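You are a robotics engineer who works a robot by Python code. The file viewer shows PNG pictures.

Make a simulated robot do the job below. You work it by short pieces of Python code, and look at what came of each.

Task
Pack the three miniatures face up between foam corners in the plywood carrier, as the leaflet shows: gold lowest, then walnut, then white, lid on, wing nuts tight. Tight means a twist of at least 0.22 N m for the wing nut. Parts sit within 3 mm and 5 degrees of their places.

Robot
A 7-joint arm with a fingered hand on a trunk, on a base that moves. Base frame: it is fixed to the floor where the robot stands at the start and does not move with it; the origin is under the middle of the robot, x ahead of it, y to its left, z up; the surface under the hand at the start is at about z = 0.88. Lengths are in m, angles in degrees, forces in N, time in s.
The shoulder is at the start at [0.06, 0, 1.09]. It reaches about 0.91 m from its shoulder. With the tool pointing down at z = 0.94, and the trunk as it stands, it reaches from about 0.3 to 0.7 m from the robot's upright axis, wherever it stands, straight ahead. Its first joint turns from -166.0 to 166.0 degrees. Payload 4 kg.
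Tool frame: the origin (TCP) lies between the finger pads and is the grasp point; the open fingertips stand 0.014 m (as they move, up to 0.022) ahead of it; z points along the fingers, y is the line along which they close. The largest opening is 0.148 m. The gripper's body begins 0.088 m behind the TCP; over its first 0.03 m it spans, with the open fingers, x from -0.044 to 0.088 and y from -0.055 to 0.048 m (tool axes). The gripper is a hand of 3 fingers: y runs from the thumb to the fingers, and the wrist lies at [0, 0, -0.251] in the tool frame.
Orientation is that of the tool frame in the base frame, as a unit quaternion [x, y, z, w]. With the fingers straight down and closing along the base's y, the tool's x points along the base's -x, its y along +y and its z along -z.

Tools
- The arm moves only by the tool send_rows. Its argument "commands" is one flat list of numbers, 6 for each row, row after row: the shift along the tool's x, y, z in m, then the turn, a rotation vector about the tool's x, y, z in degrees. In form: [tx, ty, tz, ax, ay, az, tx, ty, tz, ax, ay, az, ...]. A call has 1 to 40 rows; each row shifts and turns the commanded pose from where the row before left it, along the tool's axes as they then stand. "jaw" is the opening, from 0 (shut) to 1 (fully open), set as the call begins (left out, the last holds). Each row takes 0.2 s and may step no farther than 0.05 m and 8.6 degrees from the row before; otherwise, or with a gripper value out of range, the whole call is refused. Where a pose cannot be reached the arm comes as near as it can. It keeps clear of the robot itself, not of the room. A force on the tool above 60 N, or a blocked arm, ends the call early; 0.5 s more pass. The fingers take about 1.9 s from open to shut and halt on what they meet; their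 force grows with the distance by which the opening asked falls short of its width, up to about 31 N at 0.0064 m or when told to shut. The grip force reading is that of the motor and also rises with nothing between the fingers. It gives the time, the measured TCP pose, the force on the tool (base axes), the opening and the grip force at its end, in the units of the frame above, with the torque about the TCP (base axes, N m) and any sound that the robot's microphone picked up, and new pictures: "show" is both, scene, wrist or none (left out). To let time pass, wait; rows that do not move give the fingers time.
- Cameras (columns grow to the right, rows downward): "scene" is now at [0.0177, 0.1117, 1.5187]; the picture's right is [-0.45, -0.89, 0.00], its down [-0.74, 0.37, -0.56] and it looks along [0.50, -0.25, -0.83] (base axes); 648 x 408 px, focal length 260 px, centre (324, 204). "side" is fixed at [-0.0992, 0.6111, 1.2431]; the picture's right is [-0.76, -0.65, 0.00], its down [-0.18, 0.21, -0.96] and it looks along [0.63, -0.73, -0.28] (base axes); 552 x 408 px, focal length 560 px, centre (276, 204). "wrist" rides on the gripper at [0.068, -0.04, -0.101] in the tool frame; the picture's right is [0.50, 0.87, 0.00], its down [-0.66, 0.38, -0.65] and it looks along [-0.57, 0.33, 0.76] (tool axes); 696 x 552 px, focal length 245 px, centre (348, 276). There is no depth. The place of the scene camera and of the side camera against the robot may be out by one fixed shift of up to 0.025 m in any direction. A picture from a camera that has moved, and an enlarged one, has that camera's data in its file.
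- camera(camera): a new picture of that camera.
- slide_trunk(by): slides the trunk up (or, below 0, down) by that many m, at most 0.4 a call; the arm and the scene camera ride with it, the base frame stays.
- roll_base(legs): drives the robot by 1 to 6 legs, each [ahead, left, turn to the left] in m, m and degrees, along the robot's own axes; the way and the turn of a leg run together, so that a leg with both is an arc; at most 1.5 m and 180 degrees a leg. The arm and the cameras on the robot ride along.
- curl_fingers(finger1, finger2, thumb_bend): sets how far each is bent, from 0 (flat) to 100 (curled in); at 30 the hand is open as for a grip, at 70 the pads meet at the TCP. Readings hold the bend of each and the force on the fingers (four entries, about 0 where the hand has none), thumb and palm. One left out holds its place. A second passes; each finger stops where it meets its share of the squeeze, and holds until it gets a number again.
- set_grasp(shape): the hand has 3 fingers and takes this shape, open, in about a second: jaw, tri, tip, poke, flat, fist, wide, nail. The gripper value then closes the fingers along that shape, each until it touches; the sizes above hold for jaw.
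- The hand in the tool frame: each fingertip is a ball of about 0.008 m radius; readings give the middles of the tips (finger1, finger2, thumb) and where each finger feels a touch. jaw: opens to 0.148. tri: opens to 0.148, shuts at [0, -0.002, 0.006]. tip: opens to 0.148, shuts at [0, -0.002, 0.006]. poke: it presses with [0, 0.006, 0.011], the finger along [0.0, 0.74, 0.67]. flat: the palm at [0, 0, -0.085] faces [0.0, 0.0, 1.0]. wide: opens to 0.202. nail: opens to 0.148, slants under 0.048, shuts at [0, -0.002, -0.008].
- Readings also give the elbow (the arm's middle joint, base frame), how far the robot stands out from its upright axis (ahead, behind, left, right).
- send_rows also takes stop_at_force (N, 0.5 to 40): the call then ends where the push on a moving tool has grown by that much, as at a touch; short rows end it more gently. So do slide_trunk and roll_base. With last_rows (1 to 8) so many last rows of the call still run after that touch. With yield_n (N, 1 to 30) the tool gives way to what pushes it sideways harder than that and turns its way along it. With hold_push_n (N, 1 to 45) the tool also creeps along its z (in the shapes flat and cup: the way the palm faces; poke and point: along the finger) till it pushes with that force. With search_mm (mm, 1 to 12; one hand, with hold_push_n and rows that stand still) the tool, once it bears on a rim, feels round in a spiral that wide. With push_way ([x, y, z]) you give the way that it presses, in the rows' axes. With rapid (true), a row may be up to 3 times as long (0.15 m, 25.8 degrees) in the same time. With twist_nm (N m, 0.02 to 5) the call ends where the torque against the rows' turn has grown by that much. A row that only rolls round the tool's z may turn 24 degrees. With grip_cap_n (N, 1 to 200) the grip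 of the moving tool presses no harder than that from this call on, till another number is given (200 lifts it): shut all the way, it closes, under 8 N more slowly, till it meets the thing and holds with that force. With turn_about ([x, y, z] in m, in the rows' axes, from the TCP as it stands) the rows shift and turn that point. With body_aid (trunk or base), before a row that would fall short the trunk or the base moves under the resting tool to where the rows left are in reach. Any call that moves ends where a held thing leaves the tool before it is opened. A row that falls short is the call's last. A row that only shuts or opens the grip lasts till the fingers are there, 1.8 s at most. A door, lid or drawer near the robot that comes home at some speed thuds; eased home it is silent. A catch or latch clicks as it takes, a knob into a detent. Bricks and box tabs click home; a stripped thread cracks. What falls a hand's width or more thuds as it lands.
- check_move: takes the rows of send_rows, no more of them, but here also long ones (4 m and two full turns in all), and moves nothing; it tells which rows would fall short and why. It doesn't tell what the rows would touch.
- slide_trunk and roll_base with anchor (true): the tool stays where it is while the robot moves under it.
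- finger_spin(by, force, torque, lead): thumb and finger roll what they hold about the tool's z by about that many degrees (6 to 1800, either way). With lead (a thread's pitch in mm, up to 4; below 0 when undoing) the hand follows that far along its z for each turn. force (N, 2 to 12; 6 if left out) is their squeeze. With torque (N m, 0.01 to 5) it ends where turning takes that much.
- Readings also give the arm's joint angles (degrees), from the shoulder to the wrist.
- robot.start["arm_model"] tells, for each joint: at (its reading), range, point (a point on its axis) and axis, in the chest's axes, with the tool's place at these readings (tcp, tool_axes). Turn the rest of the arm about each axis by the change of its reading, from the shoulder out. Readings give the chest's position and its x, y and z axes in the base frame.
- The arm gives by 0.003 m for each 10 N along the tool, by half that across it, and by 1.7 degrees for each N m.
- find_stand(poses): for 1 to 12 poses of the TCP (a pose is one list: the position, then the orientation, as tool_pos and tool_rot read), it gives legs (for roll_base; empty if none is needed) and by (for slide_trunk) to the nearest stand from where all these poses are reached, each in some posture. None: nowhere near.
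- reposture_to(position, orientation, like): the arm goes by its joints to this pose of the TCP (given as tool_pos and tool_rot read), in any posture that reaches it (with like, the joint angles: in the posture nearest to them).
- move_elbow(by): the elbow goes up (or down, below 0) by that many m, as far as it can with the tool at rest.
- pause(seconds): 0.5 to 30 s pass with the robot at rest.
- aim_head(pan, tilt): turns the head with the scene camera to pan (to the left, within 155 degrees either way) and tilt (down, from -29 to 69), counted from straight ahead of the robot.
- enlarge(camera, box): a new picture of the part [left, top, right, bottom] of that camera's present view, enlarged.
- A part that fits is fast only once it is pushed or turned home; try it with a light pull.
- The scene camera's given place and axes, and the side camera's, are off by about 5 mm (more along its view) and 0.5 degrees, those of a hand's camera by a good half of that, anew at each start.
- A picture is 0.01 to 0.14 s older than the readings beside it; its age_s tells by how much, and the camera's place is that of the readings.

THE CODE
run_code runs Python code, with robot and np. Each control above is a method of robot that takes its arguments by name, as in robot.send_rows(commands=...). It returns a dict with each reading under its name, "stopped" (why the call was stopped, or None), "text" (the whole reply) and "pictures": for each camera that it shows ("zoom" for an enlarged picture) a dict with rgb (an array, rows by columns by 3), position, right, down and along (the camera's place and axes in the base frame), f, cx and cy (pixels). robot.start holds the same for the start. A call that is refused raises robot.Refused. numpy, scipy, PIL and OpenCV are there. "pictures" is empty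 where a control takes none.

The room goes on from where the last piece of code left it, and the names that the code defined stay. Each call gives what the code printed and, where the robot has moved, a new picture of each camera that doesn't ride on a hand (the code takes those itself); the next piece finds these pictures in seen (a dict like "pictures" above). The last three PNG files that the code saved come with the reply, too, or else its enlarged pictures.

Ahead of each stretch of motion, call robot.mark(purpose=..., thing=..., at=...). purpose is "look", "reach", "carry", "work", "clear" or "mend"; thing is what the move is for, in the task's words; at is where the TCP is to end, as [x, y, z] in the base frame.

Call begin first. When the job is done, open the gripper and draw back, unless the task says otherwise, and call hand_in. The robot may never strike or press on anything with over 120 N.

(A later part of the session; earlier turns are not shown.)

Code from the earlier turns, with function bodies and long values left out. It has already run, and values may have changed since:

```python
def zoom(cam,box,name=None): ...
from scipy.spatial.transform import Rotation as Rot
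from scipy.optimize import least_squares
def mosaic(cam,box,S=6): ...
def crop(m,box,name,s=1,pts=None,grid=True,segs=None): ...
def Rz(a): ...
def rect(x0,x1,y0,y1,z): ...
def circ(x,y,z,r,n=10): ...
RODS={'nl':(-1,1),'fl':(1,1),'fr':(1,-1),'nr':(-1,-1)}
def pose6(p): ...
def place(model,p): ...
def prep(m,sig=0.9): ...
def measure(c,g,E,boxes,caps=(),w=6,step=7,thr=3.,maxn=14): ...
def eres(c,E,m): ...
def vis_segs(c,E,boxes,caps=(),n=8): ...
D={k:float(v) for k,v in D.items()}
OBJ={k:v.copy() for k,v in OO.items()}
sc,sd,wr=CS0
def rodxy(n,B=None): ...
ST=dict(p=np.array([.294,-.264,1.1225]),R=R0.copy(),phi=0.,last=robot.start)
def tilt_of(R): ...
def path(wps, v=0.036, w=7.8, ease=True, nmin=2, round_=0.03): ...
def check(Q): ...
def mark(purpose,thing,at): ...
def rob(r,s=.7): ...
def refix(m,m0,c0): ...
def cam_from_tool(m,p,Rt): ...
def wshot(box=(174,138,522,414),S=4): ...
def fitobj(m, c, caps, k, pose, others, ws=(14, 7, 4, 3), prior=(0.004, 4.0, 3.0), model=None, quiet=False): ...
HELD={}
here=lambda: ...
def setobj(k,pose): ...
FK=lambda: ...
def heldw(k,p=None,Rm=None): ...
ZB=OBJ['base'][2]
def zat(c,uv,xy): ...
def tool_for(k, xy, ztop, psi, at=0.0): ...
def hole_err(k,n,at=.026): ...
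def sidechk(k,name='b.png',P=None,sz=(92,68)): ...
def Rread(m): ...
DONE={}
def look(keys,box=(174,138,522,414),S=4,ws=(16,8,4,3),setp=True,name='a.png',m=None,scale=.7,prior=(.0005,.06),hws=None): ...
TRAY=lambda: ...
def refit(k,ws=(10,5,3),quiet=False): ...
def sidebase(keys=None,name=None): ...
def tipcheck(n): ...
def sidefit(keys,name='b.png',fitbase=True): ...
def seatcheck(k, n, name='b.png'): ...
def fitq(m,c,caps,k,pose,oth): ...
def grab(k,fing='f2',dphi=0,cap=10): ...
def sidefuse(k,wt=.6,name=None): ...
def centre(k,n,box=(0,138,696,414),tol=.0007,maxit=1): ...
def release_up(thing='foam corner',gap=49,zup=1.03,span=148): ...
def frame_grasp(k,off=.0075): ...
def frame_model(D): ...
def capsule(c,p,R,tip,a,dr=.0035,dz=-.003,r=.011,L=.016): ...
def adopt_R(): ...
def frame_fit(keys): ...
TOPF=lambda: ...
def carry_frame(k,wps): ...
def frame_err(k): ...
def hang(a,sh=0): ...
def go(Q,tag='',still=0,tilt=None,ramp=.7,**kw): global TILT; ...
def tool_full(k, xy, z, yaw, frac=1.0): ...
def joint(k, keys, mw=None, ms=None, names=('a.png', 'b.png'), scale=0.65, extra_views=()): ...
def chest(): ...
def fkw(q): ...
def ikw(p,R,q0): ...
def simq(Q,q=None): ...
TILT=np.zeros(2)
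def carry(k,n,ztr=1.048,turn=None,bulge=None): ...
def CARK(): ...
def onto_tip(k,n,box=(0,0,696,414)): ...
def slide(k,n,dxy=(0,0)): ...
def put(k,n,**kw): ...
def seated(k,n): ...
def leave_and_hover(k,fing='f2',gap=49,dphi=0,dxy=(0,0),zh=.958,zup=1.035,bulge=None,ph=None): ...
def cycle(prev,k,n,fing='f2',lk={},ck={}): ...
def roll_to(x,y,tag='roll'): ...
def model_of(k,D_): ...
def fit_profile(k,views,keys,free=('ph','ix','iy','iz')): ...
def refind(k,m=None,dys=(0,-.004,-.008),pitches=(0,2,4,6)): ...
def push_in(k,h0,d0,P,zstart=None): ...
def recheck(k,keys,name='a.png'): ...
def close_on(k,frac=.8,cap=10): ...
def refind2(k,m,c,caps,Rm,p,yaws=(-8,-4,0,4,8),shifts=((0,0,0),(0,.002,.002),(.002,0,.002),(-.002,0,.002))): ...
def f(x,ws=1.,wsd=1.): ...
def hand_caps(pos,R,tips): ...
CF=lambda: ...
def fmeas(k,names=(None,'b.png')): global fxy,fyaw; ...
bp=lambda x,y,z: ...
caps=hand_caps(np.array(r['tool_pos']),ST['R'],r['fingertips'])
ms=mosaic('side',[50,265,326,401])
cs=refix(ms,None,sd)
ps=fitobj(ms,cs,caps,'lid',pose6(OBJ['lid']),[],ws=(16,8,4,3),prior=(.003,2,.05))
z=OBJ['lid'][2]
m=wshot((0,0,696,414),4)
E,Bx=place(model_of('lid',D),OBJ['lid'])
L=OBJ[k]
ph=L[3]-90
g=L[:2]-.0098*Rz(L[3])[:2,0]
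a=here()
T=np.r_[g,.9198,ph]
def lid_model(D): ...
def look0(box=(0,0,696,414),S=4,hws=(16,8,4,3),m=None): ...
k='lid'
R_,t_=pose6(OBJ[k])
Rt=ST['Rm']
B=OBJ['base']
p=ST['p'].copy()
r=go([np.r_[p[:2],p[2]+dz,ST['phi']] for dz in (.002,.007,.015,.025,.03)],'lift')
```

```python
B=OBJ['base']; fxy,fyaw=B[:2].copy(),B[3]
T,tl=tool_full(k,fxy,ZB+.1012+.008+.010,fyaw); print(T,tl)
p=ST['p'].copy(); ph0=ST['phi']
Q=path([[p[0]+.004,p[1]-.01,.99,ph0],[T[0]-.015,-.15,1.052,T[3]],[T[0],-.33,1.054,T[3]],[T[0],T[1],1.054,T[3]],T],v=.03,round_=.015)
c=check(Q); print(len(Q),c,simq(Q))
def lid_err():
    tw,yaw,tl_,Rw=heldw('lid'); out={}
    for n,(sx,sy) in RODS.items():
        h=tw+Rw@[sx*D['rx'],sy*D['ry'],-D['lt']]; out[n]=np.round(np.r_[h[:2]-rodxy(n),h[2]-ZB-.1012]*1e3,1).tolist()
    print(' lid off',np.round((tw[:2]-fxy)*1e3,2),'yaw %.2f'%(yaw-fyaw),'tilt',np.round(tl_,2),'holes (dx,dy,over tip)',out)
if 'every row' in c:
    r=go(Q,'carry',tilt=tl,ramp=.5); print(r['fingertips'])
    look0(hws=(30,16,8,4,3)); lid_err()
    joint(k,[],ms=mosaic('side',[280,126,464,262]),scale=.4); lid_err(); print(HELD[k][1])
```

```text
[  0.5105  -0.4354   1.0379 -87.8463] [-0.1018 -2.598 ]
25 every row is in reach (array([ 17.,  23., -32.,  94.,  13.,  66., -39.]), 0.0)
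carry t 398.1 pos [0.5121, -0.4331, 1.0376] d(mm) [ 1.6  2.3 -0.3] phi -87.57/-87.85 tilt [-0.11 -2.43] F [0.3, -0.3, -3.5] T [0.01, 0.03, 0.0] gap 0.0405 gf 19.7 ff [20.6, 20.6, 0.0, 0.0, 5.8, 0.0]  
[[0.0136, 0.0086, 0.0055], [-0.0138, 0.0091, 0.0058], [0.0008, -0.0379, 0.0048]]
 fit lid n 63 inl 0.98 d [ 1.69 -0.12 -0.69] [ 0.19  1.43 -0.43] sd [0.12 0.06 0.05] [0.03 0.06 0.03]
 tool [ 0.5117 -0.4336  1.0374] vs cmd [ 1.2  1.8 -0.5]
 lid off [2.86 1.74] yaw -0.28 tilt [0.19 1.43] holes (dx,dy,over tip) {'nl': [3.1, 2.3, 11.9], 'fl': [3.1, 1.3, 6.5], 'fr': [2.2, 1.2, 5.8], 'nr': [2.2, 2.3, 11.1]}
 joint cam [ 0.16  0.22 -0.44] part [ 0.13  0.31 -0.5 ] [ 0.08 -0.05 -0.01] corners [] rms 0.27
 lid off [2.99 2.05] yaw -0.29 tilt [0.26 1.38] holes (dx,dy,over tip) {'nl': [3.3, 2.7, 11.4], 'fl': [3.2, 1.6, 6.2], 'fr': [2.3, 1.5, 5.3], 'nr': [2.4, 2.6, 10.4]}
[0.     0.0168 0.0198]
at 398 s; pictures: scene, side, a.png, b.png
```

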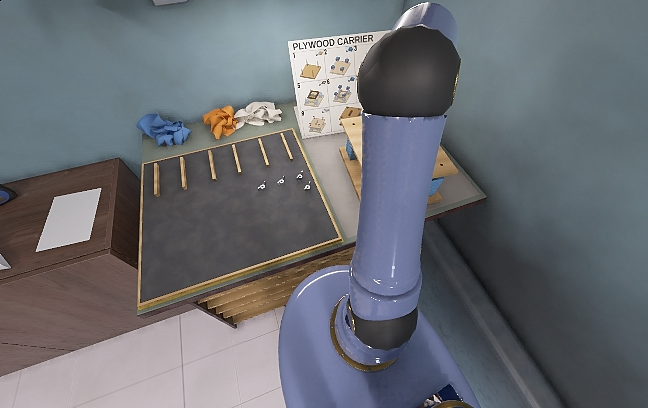

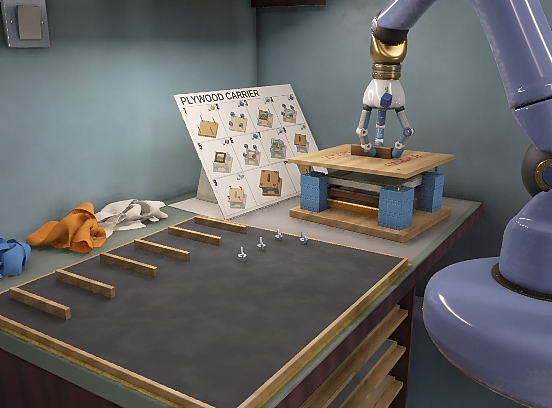

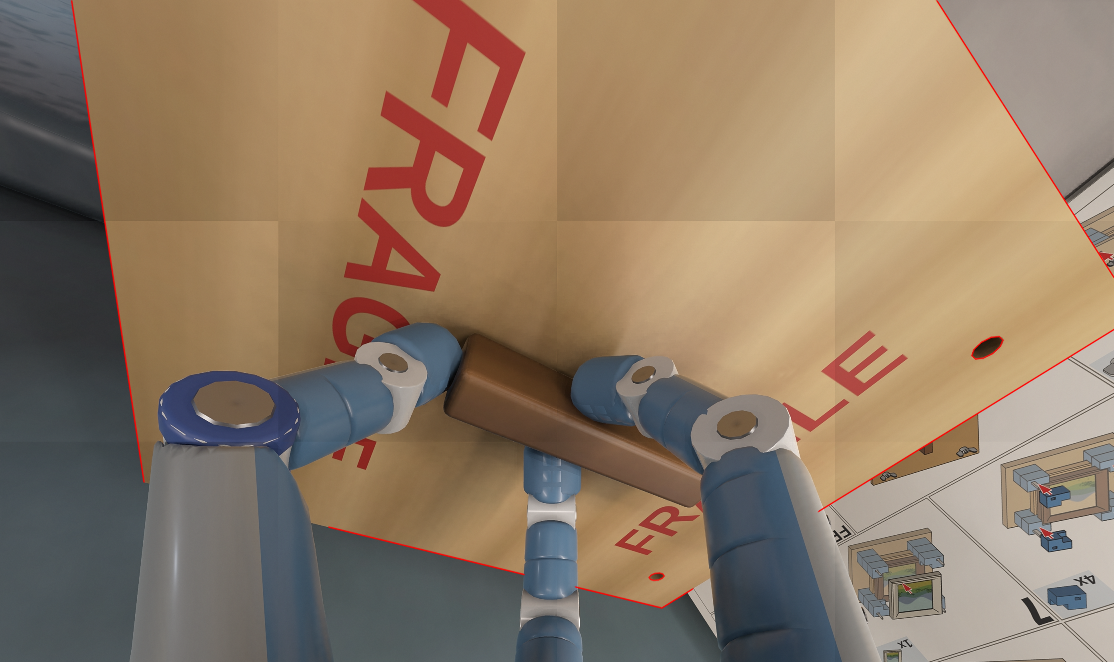

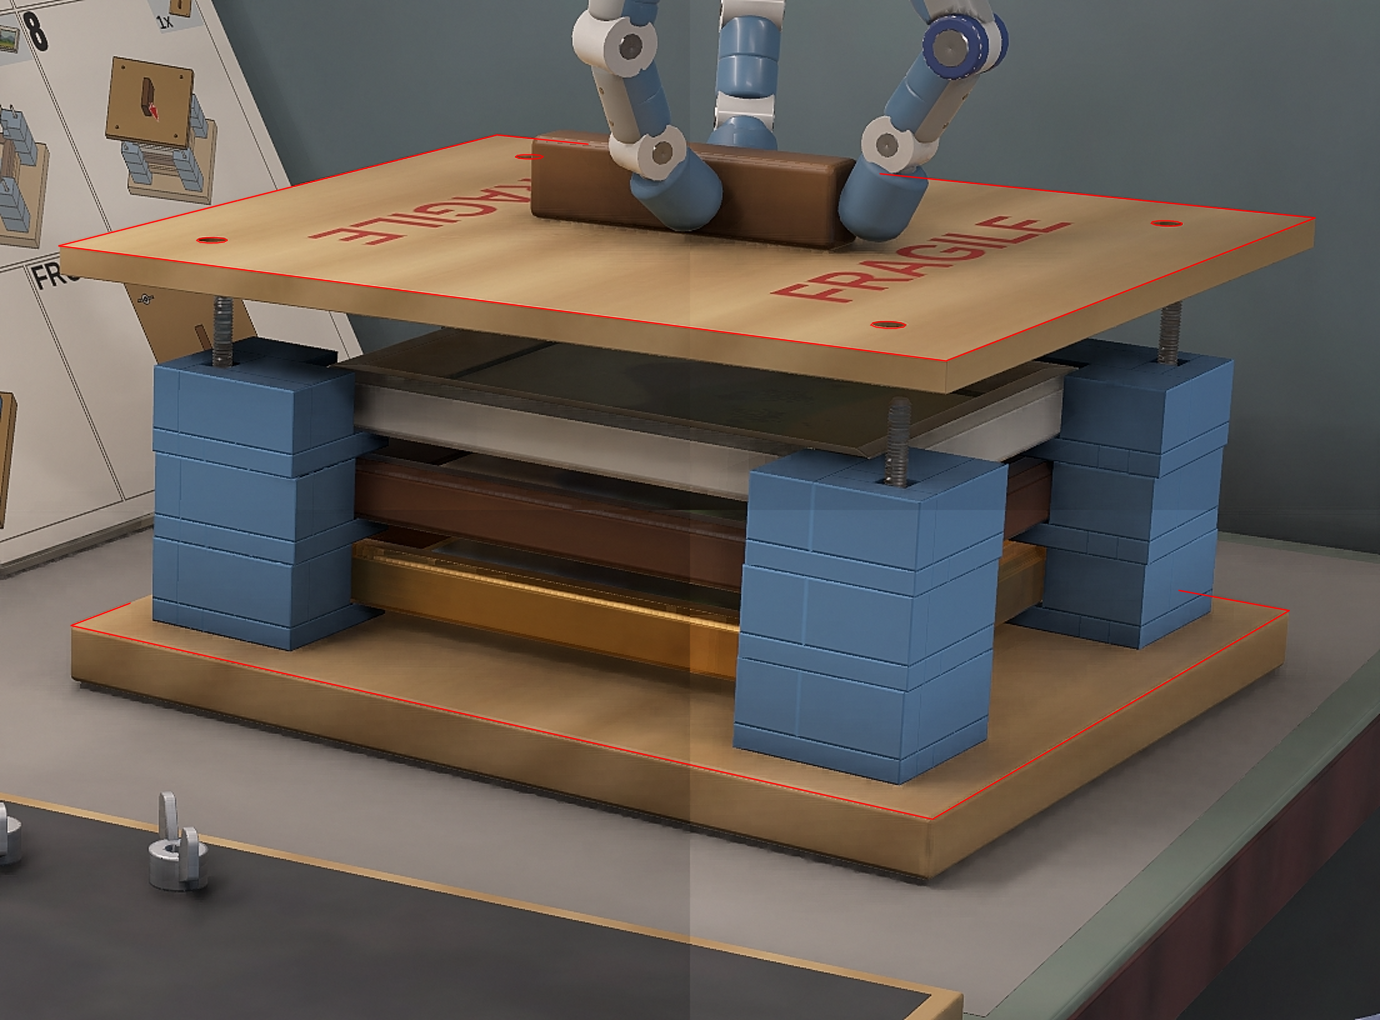

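```python
T,tl=tool_full(k,fxy,ZB+.1012+.008+.0035,fyaw,frac=1.1); print(T,tl)
a=here(); r=go([a+(T-a)*np.array([.6,.6,.2,.6]),a+(T-a)*np.array([1,1,.7,1]),T],'centre',tilt=tl,ramp=.6,stop_at_force=3)
look0(hws=(12,6,3)); lid_err()
joint(k,[],ms=mosaic('side',[280,126,464,262]),names=(None,'b.png')); lid_err(); print(HELD[k][1])
```

```text
[  0.5084  -0.4353   1.0317 -87.5501] [-0.3698 -4.1174]
centre t 399.2 pos [0.5072, -0.4359, 1.0328] d(mm) [-1.2 -0.6  1.1] phi -87.57/-87.55 tilt [-0.57 -3.74] F [-0.9, 1.2, -4.3] T [-0.01, 0.05, 0.03] gap 0.0405 gf 19.8 ff [20.6, 20.5, 0.0, 0.0, 6.0, 0.0]  
 fit lid n 63 inl 1.00 d [0.04 0.03 0.02] [-0.02  0.04  0.08] sd [0.12 0.06 0.05] [0.03 0.06 0.03]
 tool [ 0.5072 -0.4357  1.0327] vs cmd [-1.2 -0.4  1.1]
 lid off [-1.19 -0.58] yaw -0.11 tilt [-0.4  -0.06] holes (dx,dy,over tip) {'nl': [-1.0, -0.4, 3.9], 'fl': [-1.0, -0.8, 4.1], 'fr': [-1.3, -0.8, 5.3], 'nr': [-1.4, -0.4, 5.1]}
 joint cam [ 0.89  0.4  -0.02] part [ 0.89  0.58 -0.13] [ 0.15 -0.09 -0.04] corners [] rms 0.38
 lid off [-0.3  0. ] yaw -0.15 tilt [-0.25 -0.16] holes (dx,dy,over tip) {'nl': [-0.1, 0.3, 3.8], 'fl': [-0.0, -0.3, 4.3], 'fr': [-0.5, -0.3, 5.1], 'nr': [-0.5, 0.2, 4.6]}
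[0.     0.0167 0.0198]
at 399 s; pictures: scene, side, b.png
```

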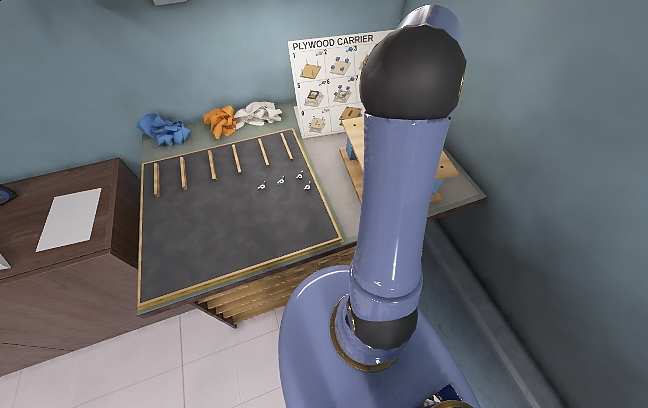

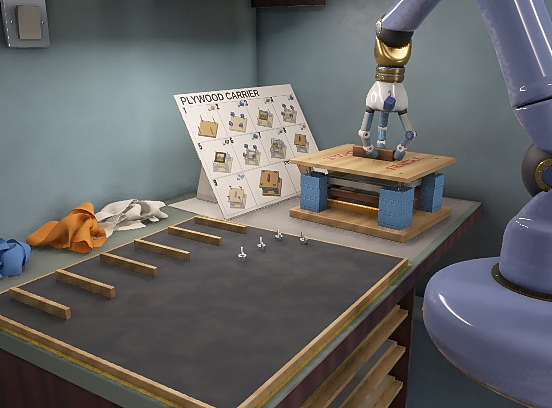

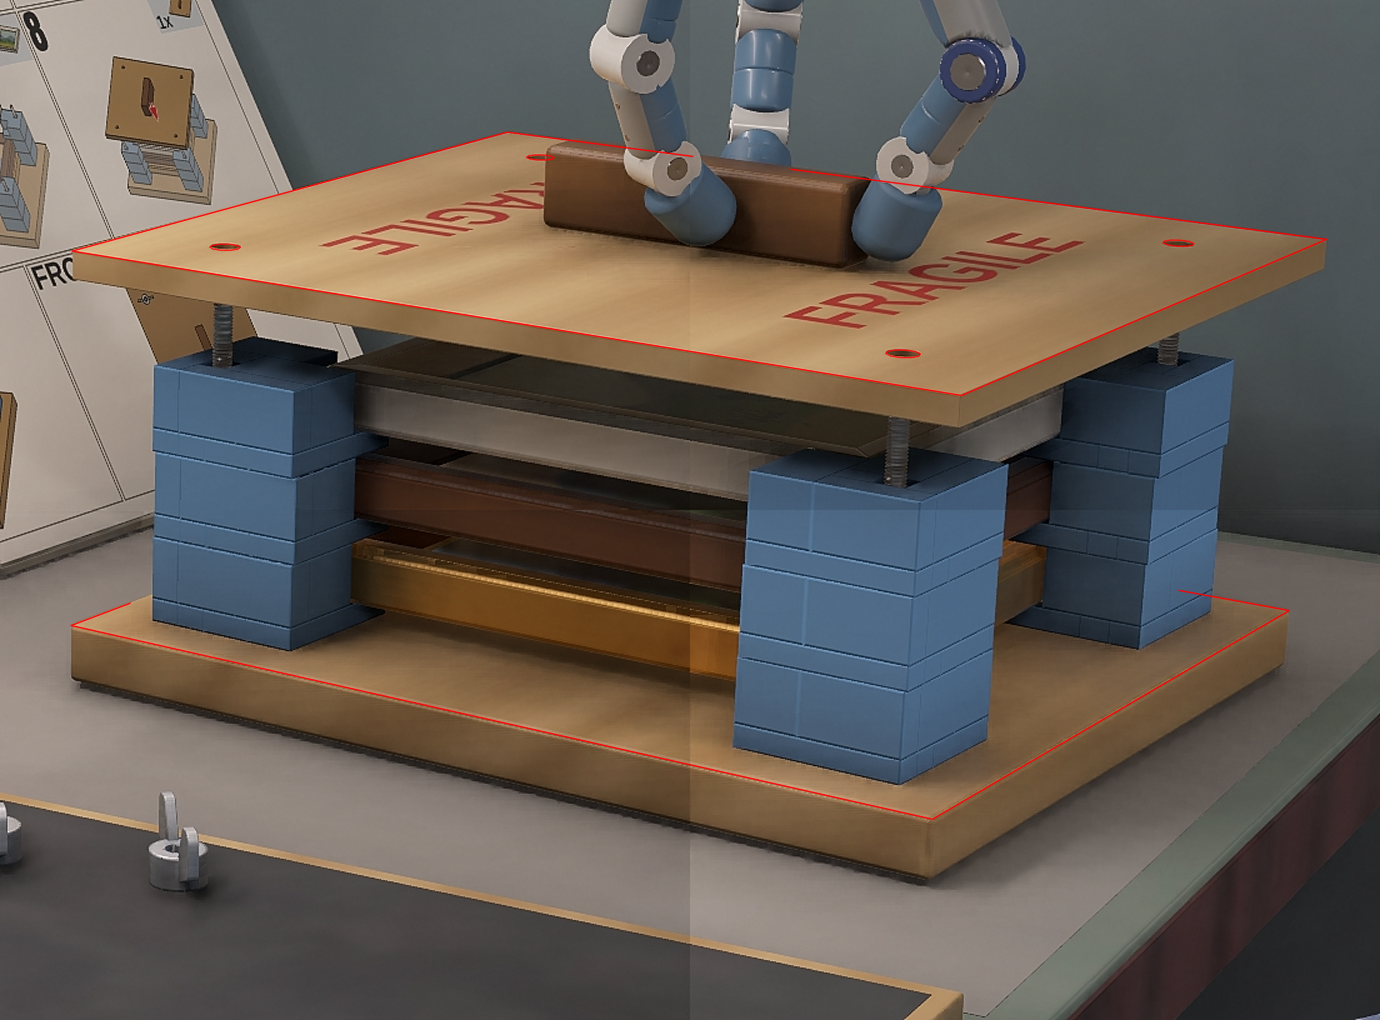

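```python
T,tl=tool_full(k,fxy,ZB+.1012+.008-.0075,fyaw,frac=.6); z0=ST['p'][2]
r=go([np.r_[T[:2],z,T[3]] for z in np.r_[z0-.001,np.linspace(z0-.003,T[2],5)]],'enter',tilt=tl,ramp=.2,stop_at_force=3)
look0(hws=(12,6,3))
joint(k,[],ms=mosaic('side',[280,126,464,262]),names=('a.png','b.png'),scale=.4); lid_err(); print(HELD[k][1])
```

```text
enter t 400.9 pos [0.508, -0.4367, 1.0225] d(mm) [-0.5 -1.4  1.8] phi -87.32/-87.41 tilt [-0.07 -3.89] F [0.0, -0.4, -3.4] T [-0.01, 0.05, 0.01] gap 0.0405 gf 19.9 ff [20.6, 20.6, 0.0, 0.0, 6.1, 0.0]  
 fit lid n 63 inl 0.98 d [0.09 0.01 0.03] [-0.08  0.06  0.01] sd [0.12 0.06 0.05] [0.03 0.06 0.03]
 tool [ 0.5072 -0.4362  1.0221] vs cmd [-1.3 -0.9  1.3]
 joint cam [ 0.52  0.49 -1.13] part [ 0.5   0.64 -1.24] [ 0.11  0.01 -0.02] corners [] rms 0.38
 lid off [-0.68 -0.1 ] yaw 0.28 tilt [ 0.2  -0.08] holes (dx,dy,over tip) {'nl': [-1.1, -0.6, -7.2], 'fl': [-1.1, 0.4, -6.9], 'fr': [-0.3, 0.5, -7.5], 'nr': [-0.2, -0.6, -7.8]}
[0.     0.0168 0.0198]
at 401 s; pictures: scene, side, a.png, b.png
```

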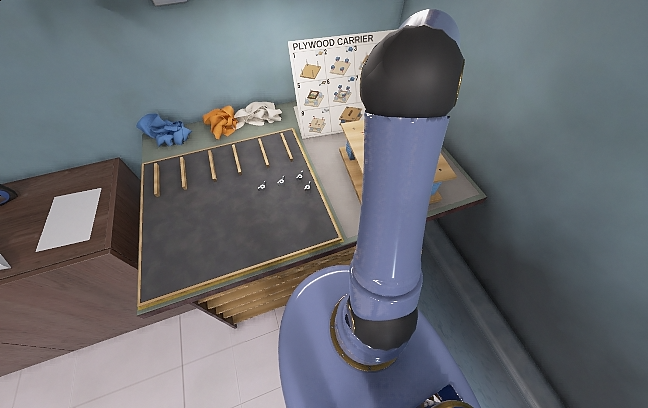

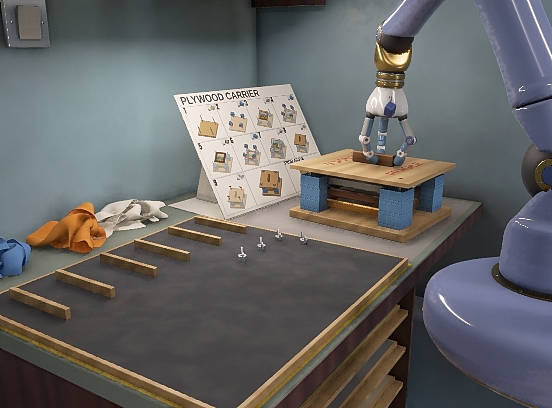

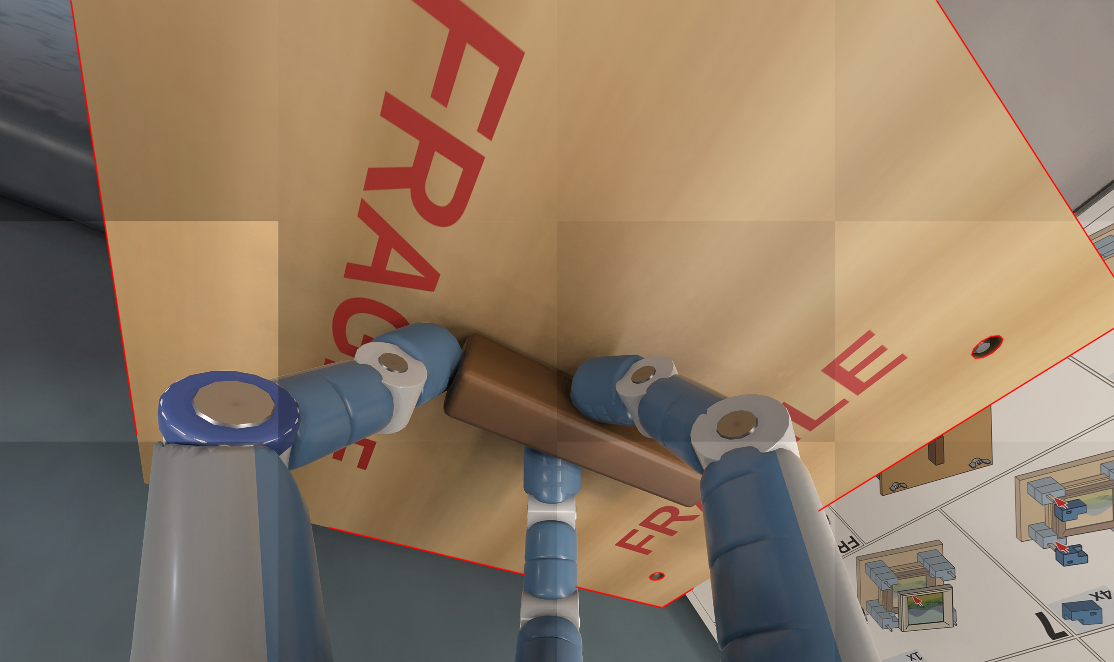

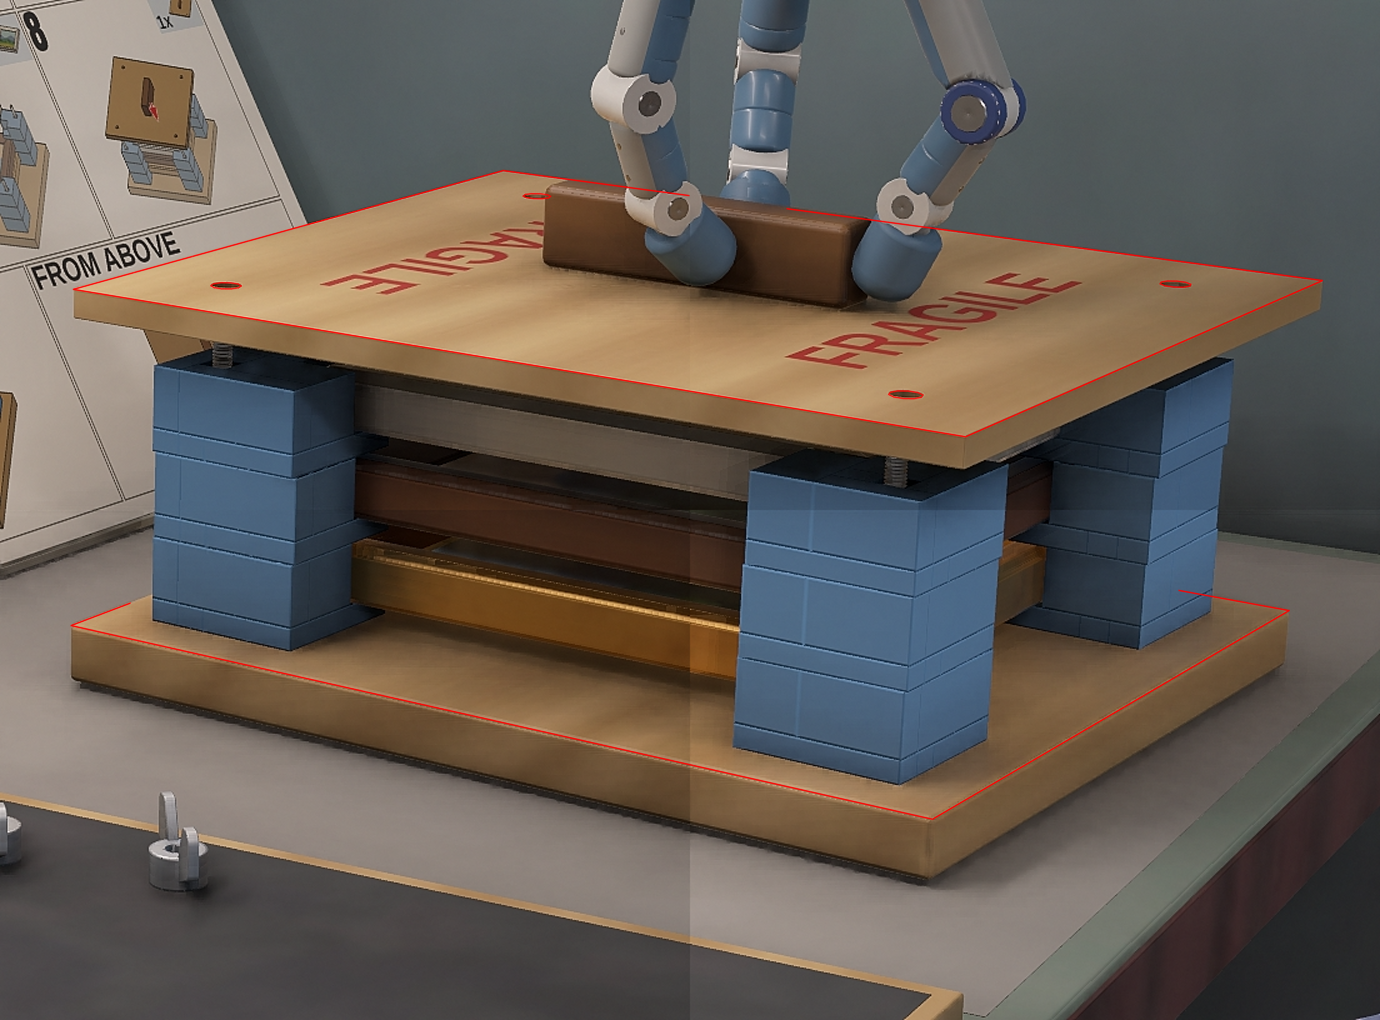

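```python
T,tl=tool_full(k,fxy,ZB+.0784+.008-.0018,fyaw,frac=.6); z0=ST['p'][2]
r=go([np.r_[T[:2],z,T[3]] for z in np.r_[z0-.0015,np.linspace(z0-.005,T[2]+.004,3),T[2]+.002,T[2]+.001,T[2]]],'seat',tilt=tl,ramp=.3,stop_at_force=6)
look0(hws=(12,6,3))
joint(k,[],ms=mosaic('side',[280,126,464,262]),names=(None,'b.png'),scale=.4); lid_err(); print(HELD[k][1],(heldw(k)[0][2]-ZB)*1e3)
```

```text
seat t 402.7 pos [0.503, -0.4361, 1.02] d(mm) [-5.4 -0.7 16.4] phi -87.89/-87.69 tilt [-0.34 -3.49] F [-10.8, -1.5, 14.8] T [0.03, 0.3, 0.02] gap 0.0287 gf 20.1 ff [0.0, 0.0, 0.0, 0.0, 5.0, 0.0] STOP stopped in row 7: the force on the tool changed by as much as was asked; the commanded pose now lies on the row's line, as far along as the tool got
 fit lid n 17 inl 0.53 d [-0.08 -0.19 -0.03] [-1.59 -0.95  0.24] sd [2.   1.2  2.75] [0.14 1.55 0.69]
 tool [ 0.5018 -0.4364  1.0184] vs cmd [-1.2 -0.3 -1.6]
 joint cam [-0.21 -0.   -0.33] part [ 0.65  0.18 -0.76] [0.01 0.07 0.02] corners [] rms 0.55
 lid off [-6.2  -1.27] yaw -0.11 tilt [-1.71 -0.11] holes (dx,dy,over tip) {'nl': [-6.0, -1.3, -13.6], 'fl': [-6.0, -1.7, -13.4], 'fr': [-6.3, -1.7, -8.1], 'nr': [-6.4, -1.3, -8.3]}
[0.     0.0176 0.0203] 98.36529874655142
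at 406 s; pictures: scene, side, b.png
```

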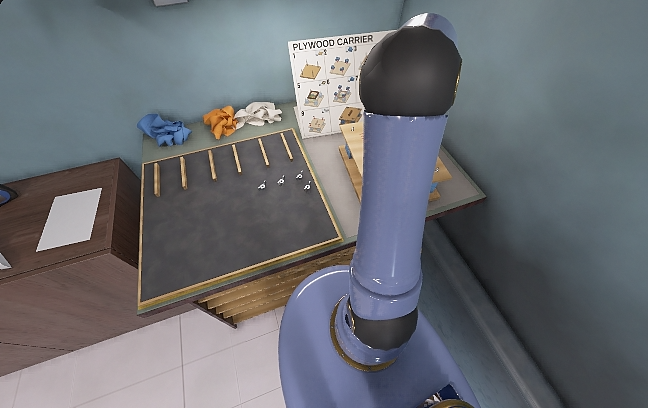

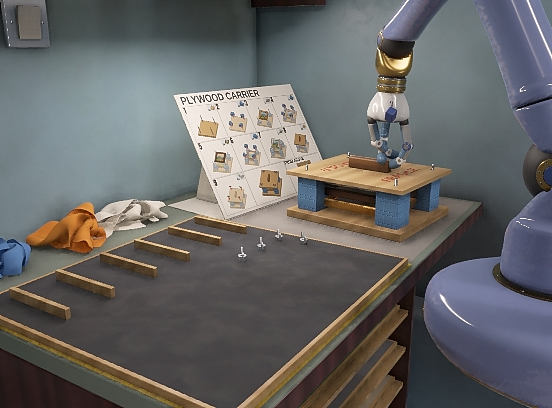

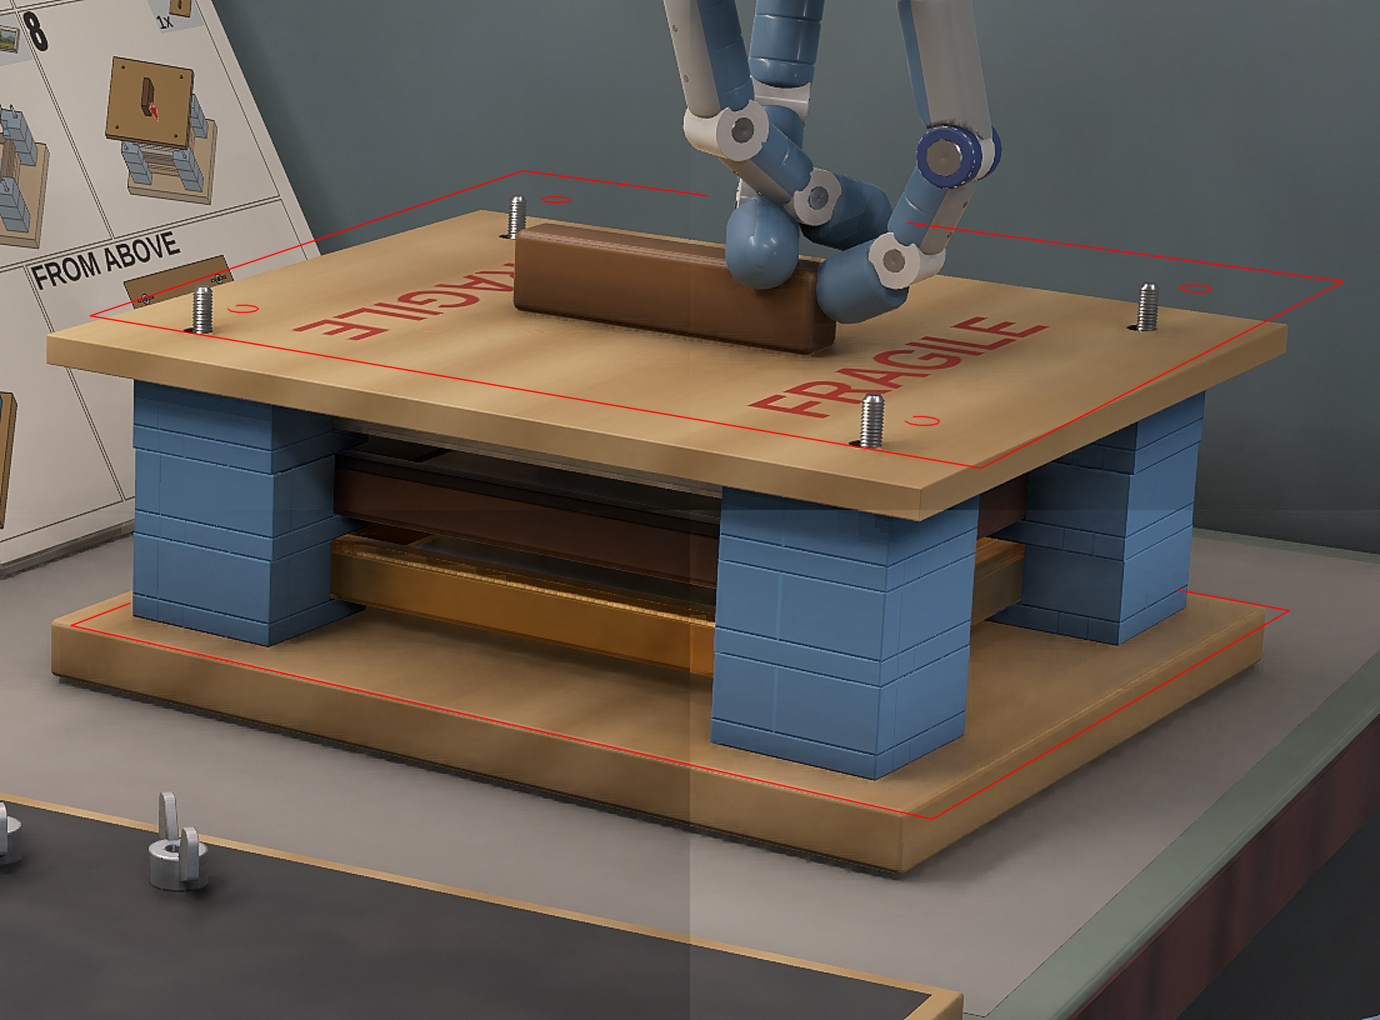

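```python
print(r['text'])
ms=zoom('side',[340,120,432,188]); crop(ms,[0,0,552,408],'b.png',2.2,grid=False)
m2=wshot((174,138,522,414),2); crop(m2,[0,0,9999,9999],'a.png',1.5,grid=False)
```

```text
time_s: 402.7
tool_pos: [0.503, -0.4361, 1.02]
tool_rot: [0.694, 0.72, 0.019, 0.024]
ft_force: [-10.8, -1.5, 14.8]
wrist_torque: [0.03, 0.3, 0.02]
finger_gap: 0.0287
gripper_force: 20.1
shape: jaw
bend: [81.0, 77.0, 56.0]
finger forces: [0.0, 0.0, 0.0, 0.0, 5.0, 0.0]
fingertips: [[-0.0071, -0.012, -0.0107], [0.004, -0.001, -0.0034], [-0.0003, -0.0249, 0.0012]]
touch: [-, -, [0.0007, -0.026, 0.0092]]
joint angles: [15.9, 21.7, -33.5, 100.1, 15.6, 59.4, -42.2]
elbow: [0.2503, -0.2538, 1.3901]
joints allow a turn about the tool's z of: [250.0, -140.0]
trunk travel left (down, up): [-0.523, 0.067]
robot x, y, heading: [0.0392, -0.245, 15.2]
stands out: [0.444, 0.291, 0.308, 0.354]
chest position: [0.0371, -0.2454, 1.088]
chest axes: [[0.966, 0.2584, 0.0019], [-0.2584, 0.9661, -0.001], [-0.0021, 0.0005, 1.0]]
head pan, tilt: [-26.7, 55.9]
stopped in row 7: the force on the tool changed by as much as was asked; the commanded pose now lies on the row's line, as far along as the tool got
at 406 s; pictures: b.png, a.png
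```

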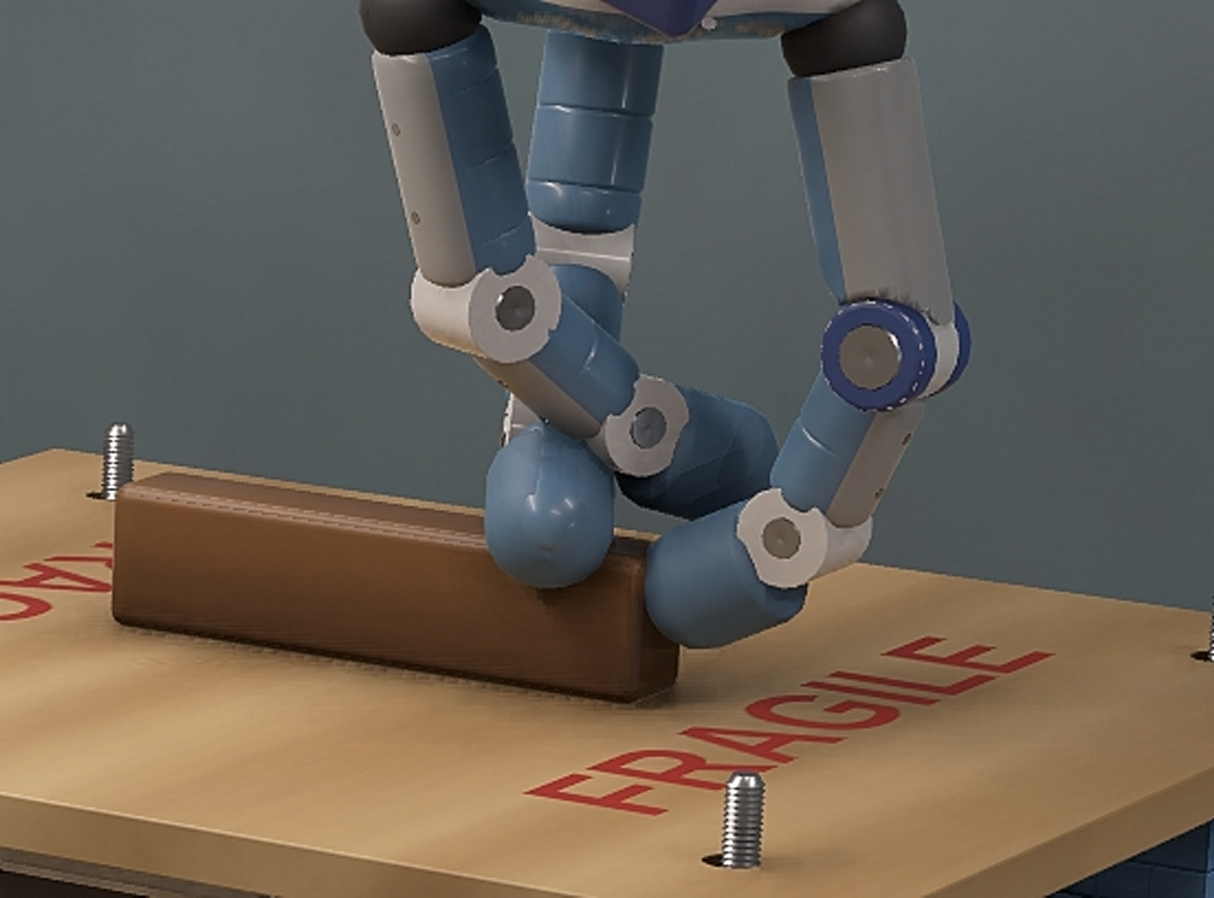

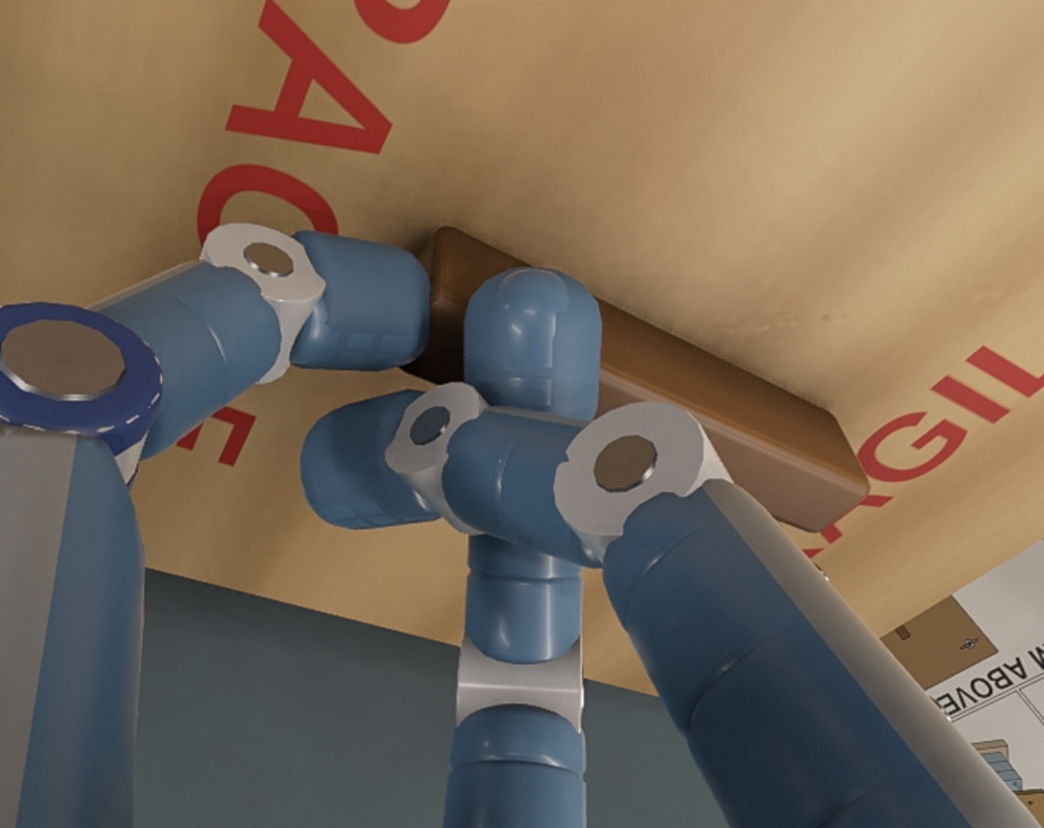

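```python
HELD.pop('lid',None); DONE['lid']=4
p=ST['p'].copy(); ph0=ST['phi']
mark('clear','lid',[p[0],p[1],1.06])
r=go([np.r_[p[:2],p[2]+dz,ph0] for dz in (.009,.022,.034,.04)],'clear',jaw=60/148,tilt=(0,0),ramp=1.); print(r['fingertips'],r['bend'])
ms=mosaic('side',[280,126,464,262]); cs=refix(ms,None,sd); caps=hand_caps(np.array(r['tool_pos']),ST['R'],r['fingertips'])
CAR=[j for j in DONE if j!='lid']
O_old={j:OBJ[j].copy() for j in ['base']+CAR}
def move_carrier(dx,dy,dyaw):
    c=O_old['base'][:2]
    for j,o in O_old.items(): OBJ[j]=np.r_[c+Rz(dyaw)[:2,:2]@(o[:2]-c)+[dx,dy],o[2],o[3]+dyaw]
def fit_carrier(views,x0,xl0,ws=(12,6,4,3)):
    # rigid shift of the carrier with its corners, and the lid's own pose
    keys=['base']+[j for j in CAR if j[0]=='F']; x=np.r_[x0,xl0]; md={j:model_of(j,D) for j in ['base','lid']+CAR}
    def un(x):
        move_carrier(*x[:3]); B=OBJ['base']; P={j:pose6(OBJ[j]) for j in ['base']+CAR}
        P['lid']=(Rot.from_rotvec(np.radians([x[7],x[8],0])).as_matrix()@Rz(B[3]+x[6]),np.r_[B[:2]+x[3:5],ZB+.0864+x[5]]); return P
    sc_=np.array([.001,.001,.3,.001,.001,.001,.3,.3,.3])
    for w in ws:
        P=un(x); PL={j:place(md[j],P[j]) for j in P}; BX=sum([o[1] for o in PL.values()],[]); MS=[]
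        for m_,c_,cp in views:
            for j in keys+['lid']:
                E=PL[j][0]; sel=np.arange(4) if j=='base' else np.arange(len(E))
                q=measure(c_,prep(m_),E[sel],BX,cp,w=w)
                if q is not None: MS.append((c_,j,sel,q))
        def f(x):
            P=un(x); EE={j:md[j][0]@P[j][0].T+P[j][1] for j in keys+['lid']}
            return np.r_[rob(np.concatenate([eres(c_,EE[j][sel],q) for c_,j,sel,q in MS]),max(.7,w/5)),x[3:]/np.array([.002,.002,.002,1,.5,.5])]
        s=least_squares(f,x,x_scale=sc_); x=s.x
    P=un(x); setobj('lid',P['lid']); print('carrier shift',np.round(x[:3]*[1e3,1e3,1],2),'lid off',np.round(x[3:6]*1e3,2),'yaw, tilt',np.round(x[6:],2),'rms %.2f'%np.sqrt(np.mean(s.fun**2)),len(s.fun),'sd',np.round(np.sqrt(np.diag(np.linalg.inv(s.jac.T@s.jac)))[:3]*[1e3,1e3,1],2))
    return x,P
x,P=fit_carrier([(ms,cs,caps)],[.009,0,0],[.001,0,0,0,0,0])
PL={j:place(model_of(j,D),P[j]) for j in P}; BX=sum([o[1] for o in PL.values()],[]); crop(ms,[0,0,9999,9999],'b.png',1.25,segs=sum([vis_segs(cs,o[0],BX,caps) for o in PL.values()],[]),grid=False);
```

```text
clear t 406.6 pos [0.5061, -0.4361, 1.0228] d(mm) [  4.5   0.3 -35.3] phi -87.73/-87.69 tilt [-0.11 -2.43] F [-0.4, 0.0, 0.6] T [-0.02, 0.02, 0.0] gap 0.0795 gf 13.6 ff [0.0, 0.0, 0.1, 0.1, 0.7, 0.0] STOP stopped in row 3: the held thing left the tool; the commanded pose is now the measured one
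[[0.0115, 0.0061, 0.0005], [-0.0118, 0.0081, -0.0001], [-0.0001, -0.0226, 0.0017]] [69.0, 69.0, 60.0]
carrier shift [ 7.77  0.66 -0.03] lid off [1.57 0.76 0.96] yaw, tilt [-0.2  -0.01 -0.03] rms 0.47 630 sd [0.06 0.09 0.03]
at 407 s; pictures: scene, side, b.png
```

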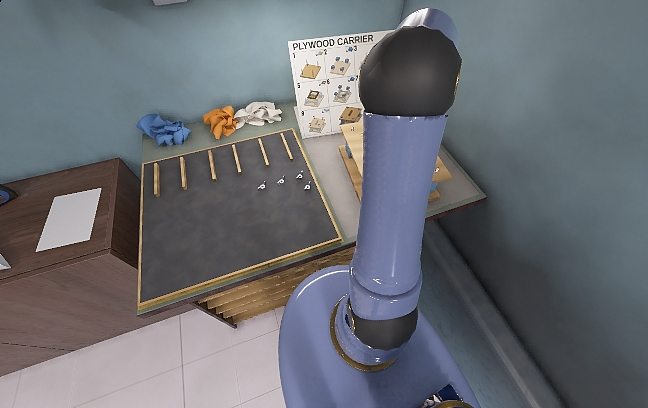

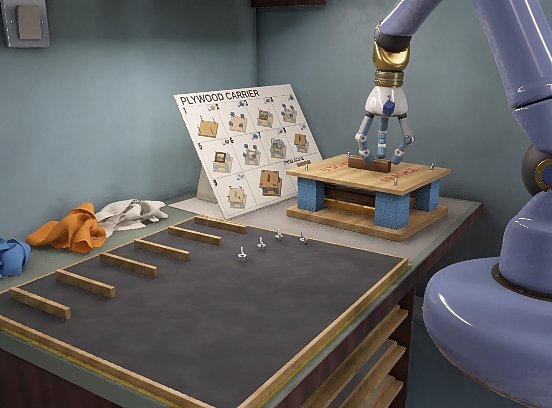

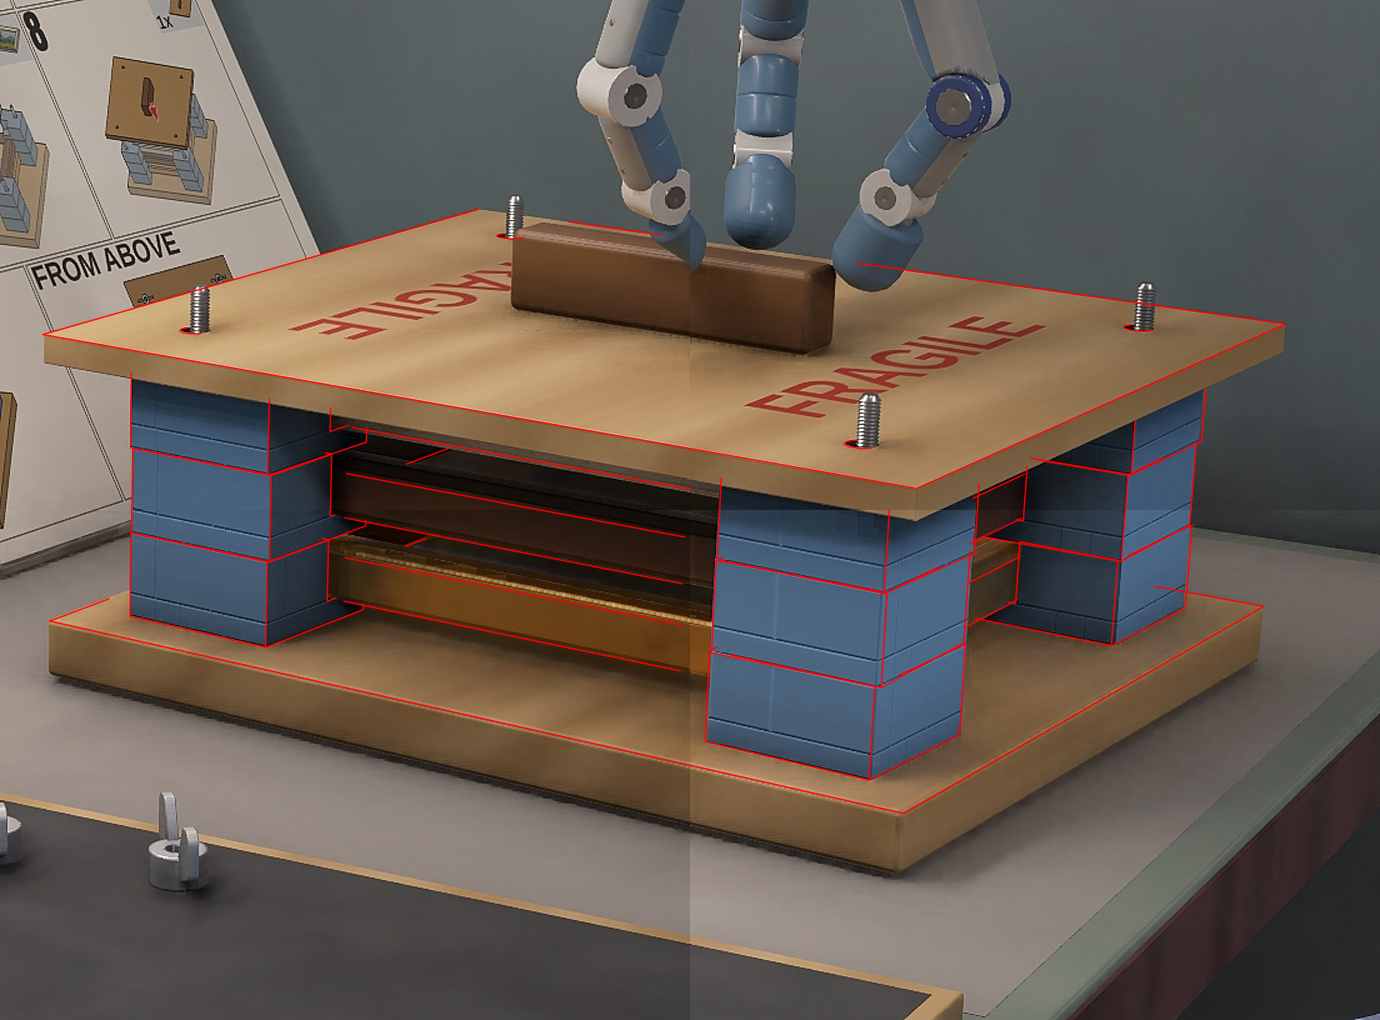

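```python
ZL=ZB+.0874; D['lt']=.009
print(ST['p'],ST['phi'],TILT,tilt_of(ST['R']),OBJ['base'],OBJ['lid'])
k='N3'; ph=-41.5; g=OBJ[k][:2]+.0012*Rz(ph+90)[:2,0]
mark('reach','wing nut',[*g,.909])
p=ST['p'].copy(); ph0=ST['phi']
Q=path([[p[0],p[1],1.042,ph0],[.512,-.27,1.04,ph0+(ph-ph0)*.6],[*g,.975,ph],[*g,.937,ph]],round_=.04)
c=check(Q); print(len(Q),c,simq(Q))
if 'every row' in c:
    r=go(Q,'hover',jaw=34/148,tilt=(0,0),ramp=.4,grip_cap_n=8); print(r['fingertips'],r['joint angles'])
    look(['N0','N1','N2','N3']+['base']+[j for j in CAR if j[0]=='F'],box=(0,0,696,414),name='a.png',scale=.45)
    mz=mosaic('wrist',[290,130,406,222],S=6); crop(mz,[0,0,9999,9999],'b.png',1.6)
```

```text
[ 0.5061 -0.4361  1.0228] -87.73115673804598 [-0.1138 -2.4324] [-0.1138 -2.4324] [ 0.5342 -0.4339  0.9003  2.2008] [ 0.5358 -0.4332  0.9877  1.996 ]
12 every row is in reach (array([ -6.,  23., -16., 111.,   9.,  47., -48.]), 0.0)
hover t 410.1 pos [0.5147, -0.1723, 0.9376] d(mm) [-0.5  0.   0.6] phi -41.73/-41.50 tilt [0.15 0.07] F [-0.4, 0.3, 0.1] T [-0.02, 0.0, 0.02] gap 0.0341 gf 0.1 ff [0.1, 0.0, 0.0, 0.0, 0.1, 0.1]  
[[0.0214, 0.0127, 0.0046], [-0.0224, 0.0128, 0.0061], [0.0002, -0.0254, 0.0064]] [-5.0, 22.9, -14.7, 111.2, 8.0, 46.9, -47.4]
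 locate n 88 inl 0.85 med 0.34 d [-0.03  0.37 -0.22] [-0.03 -0.05  0.07] sd [0.13 0.11 0.08] [0.049 0.026 0.016]
 tool [ 0.5142 -0.1724  0.9376] vs cmd [-0.92 -0.1   0.64] vs read [-0.1  0.5 -0.3] phi -41.56/-41.50 tilt [0.21 0.21]
at 410 s; pictures: scene, side, a.png, b.png
```

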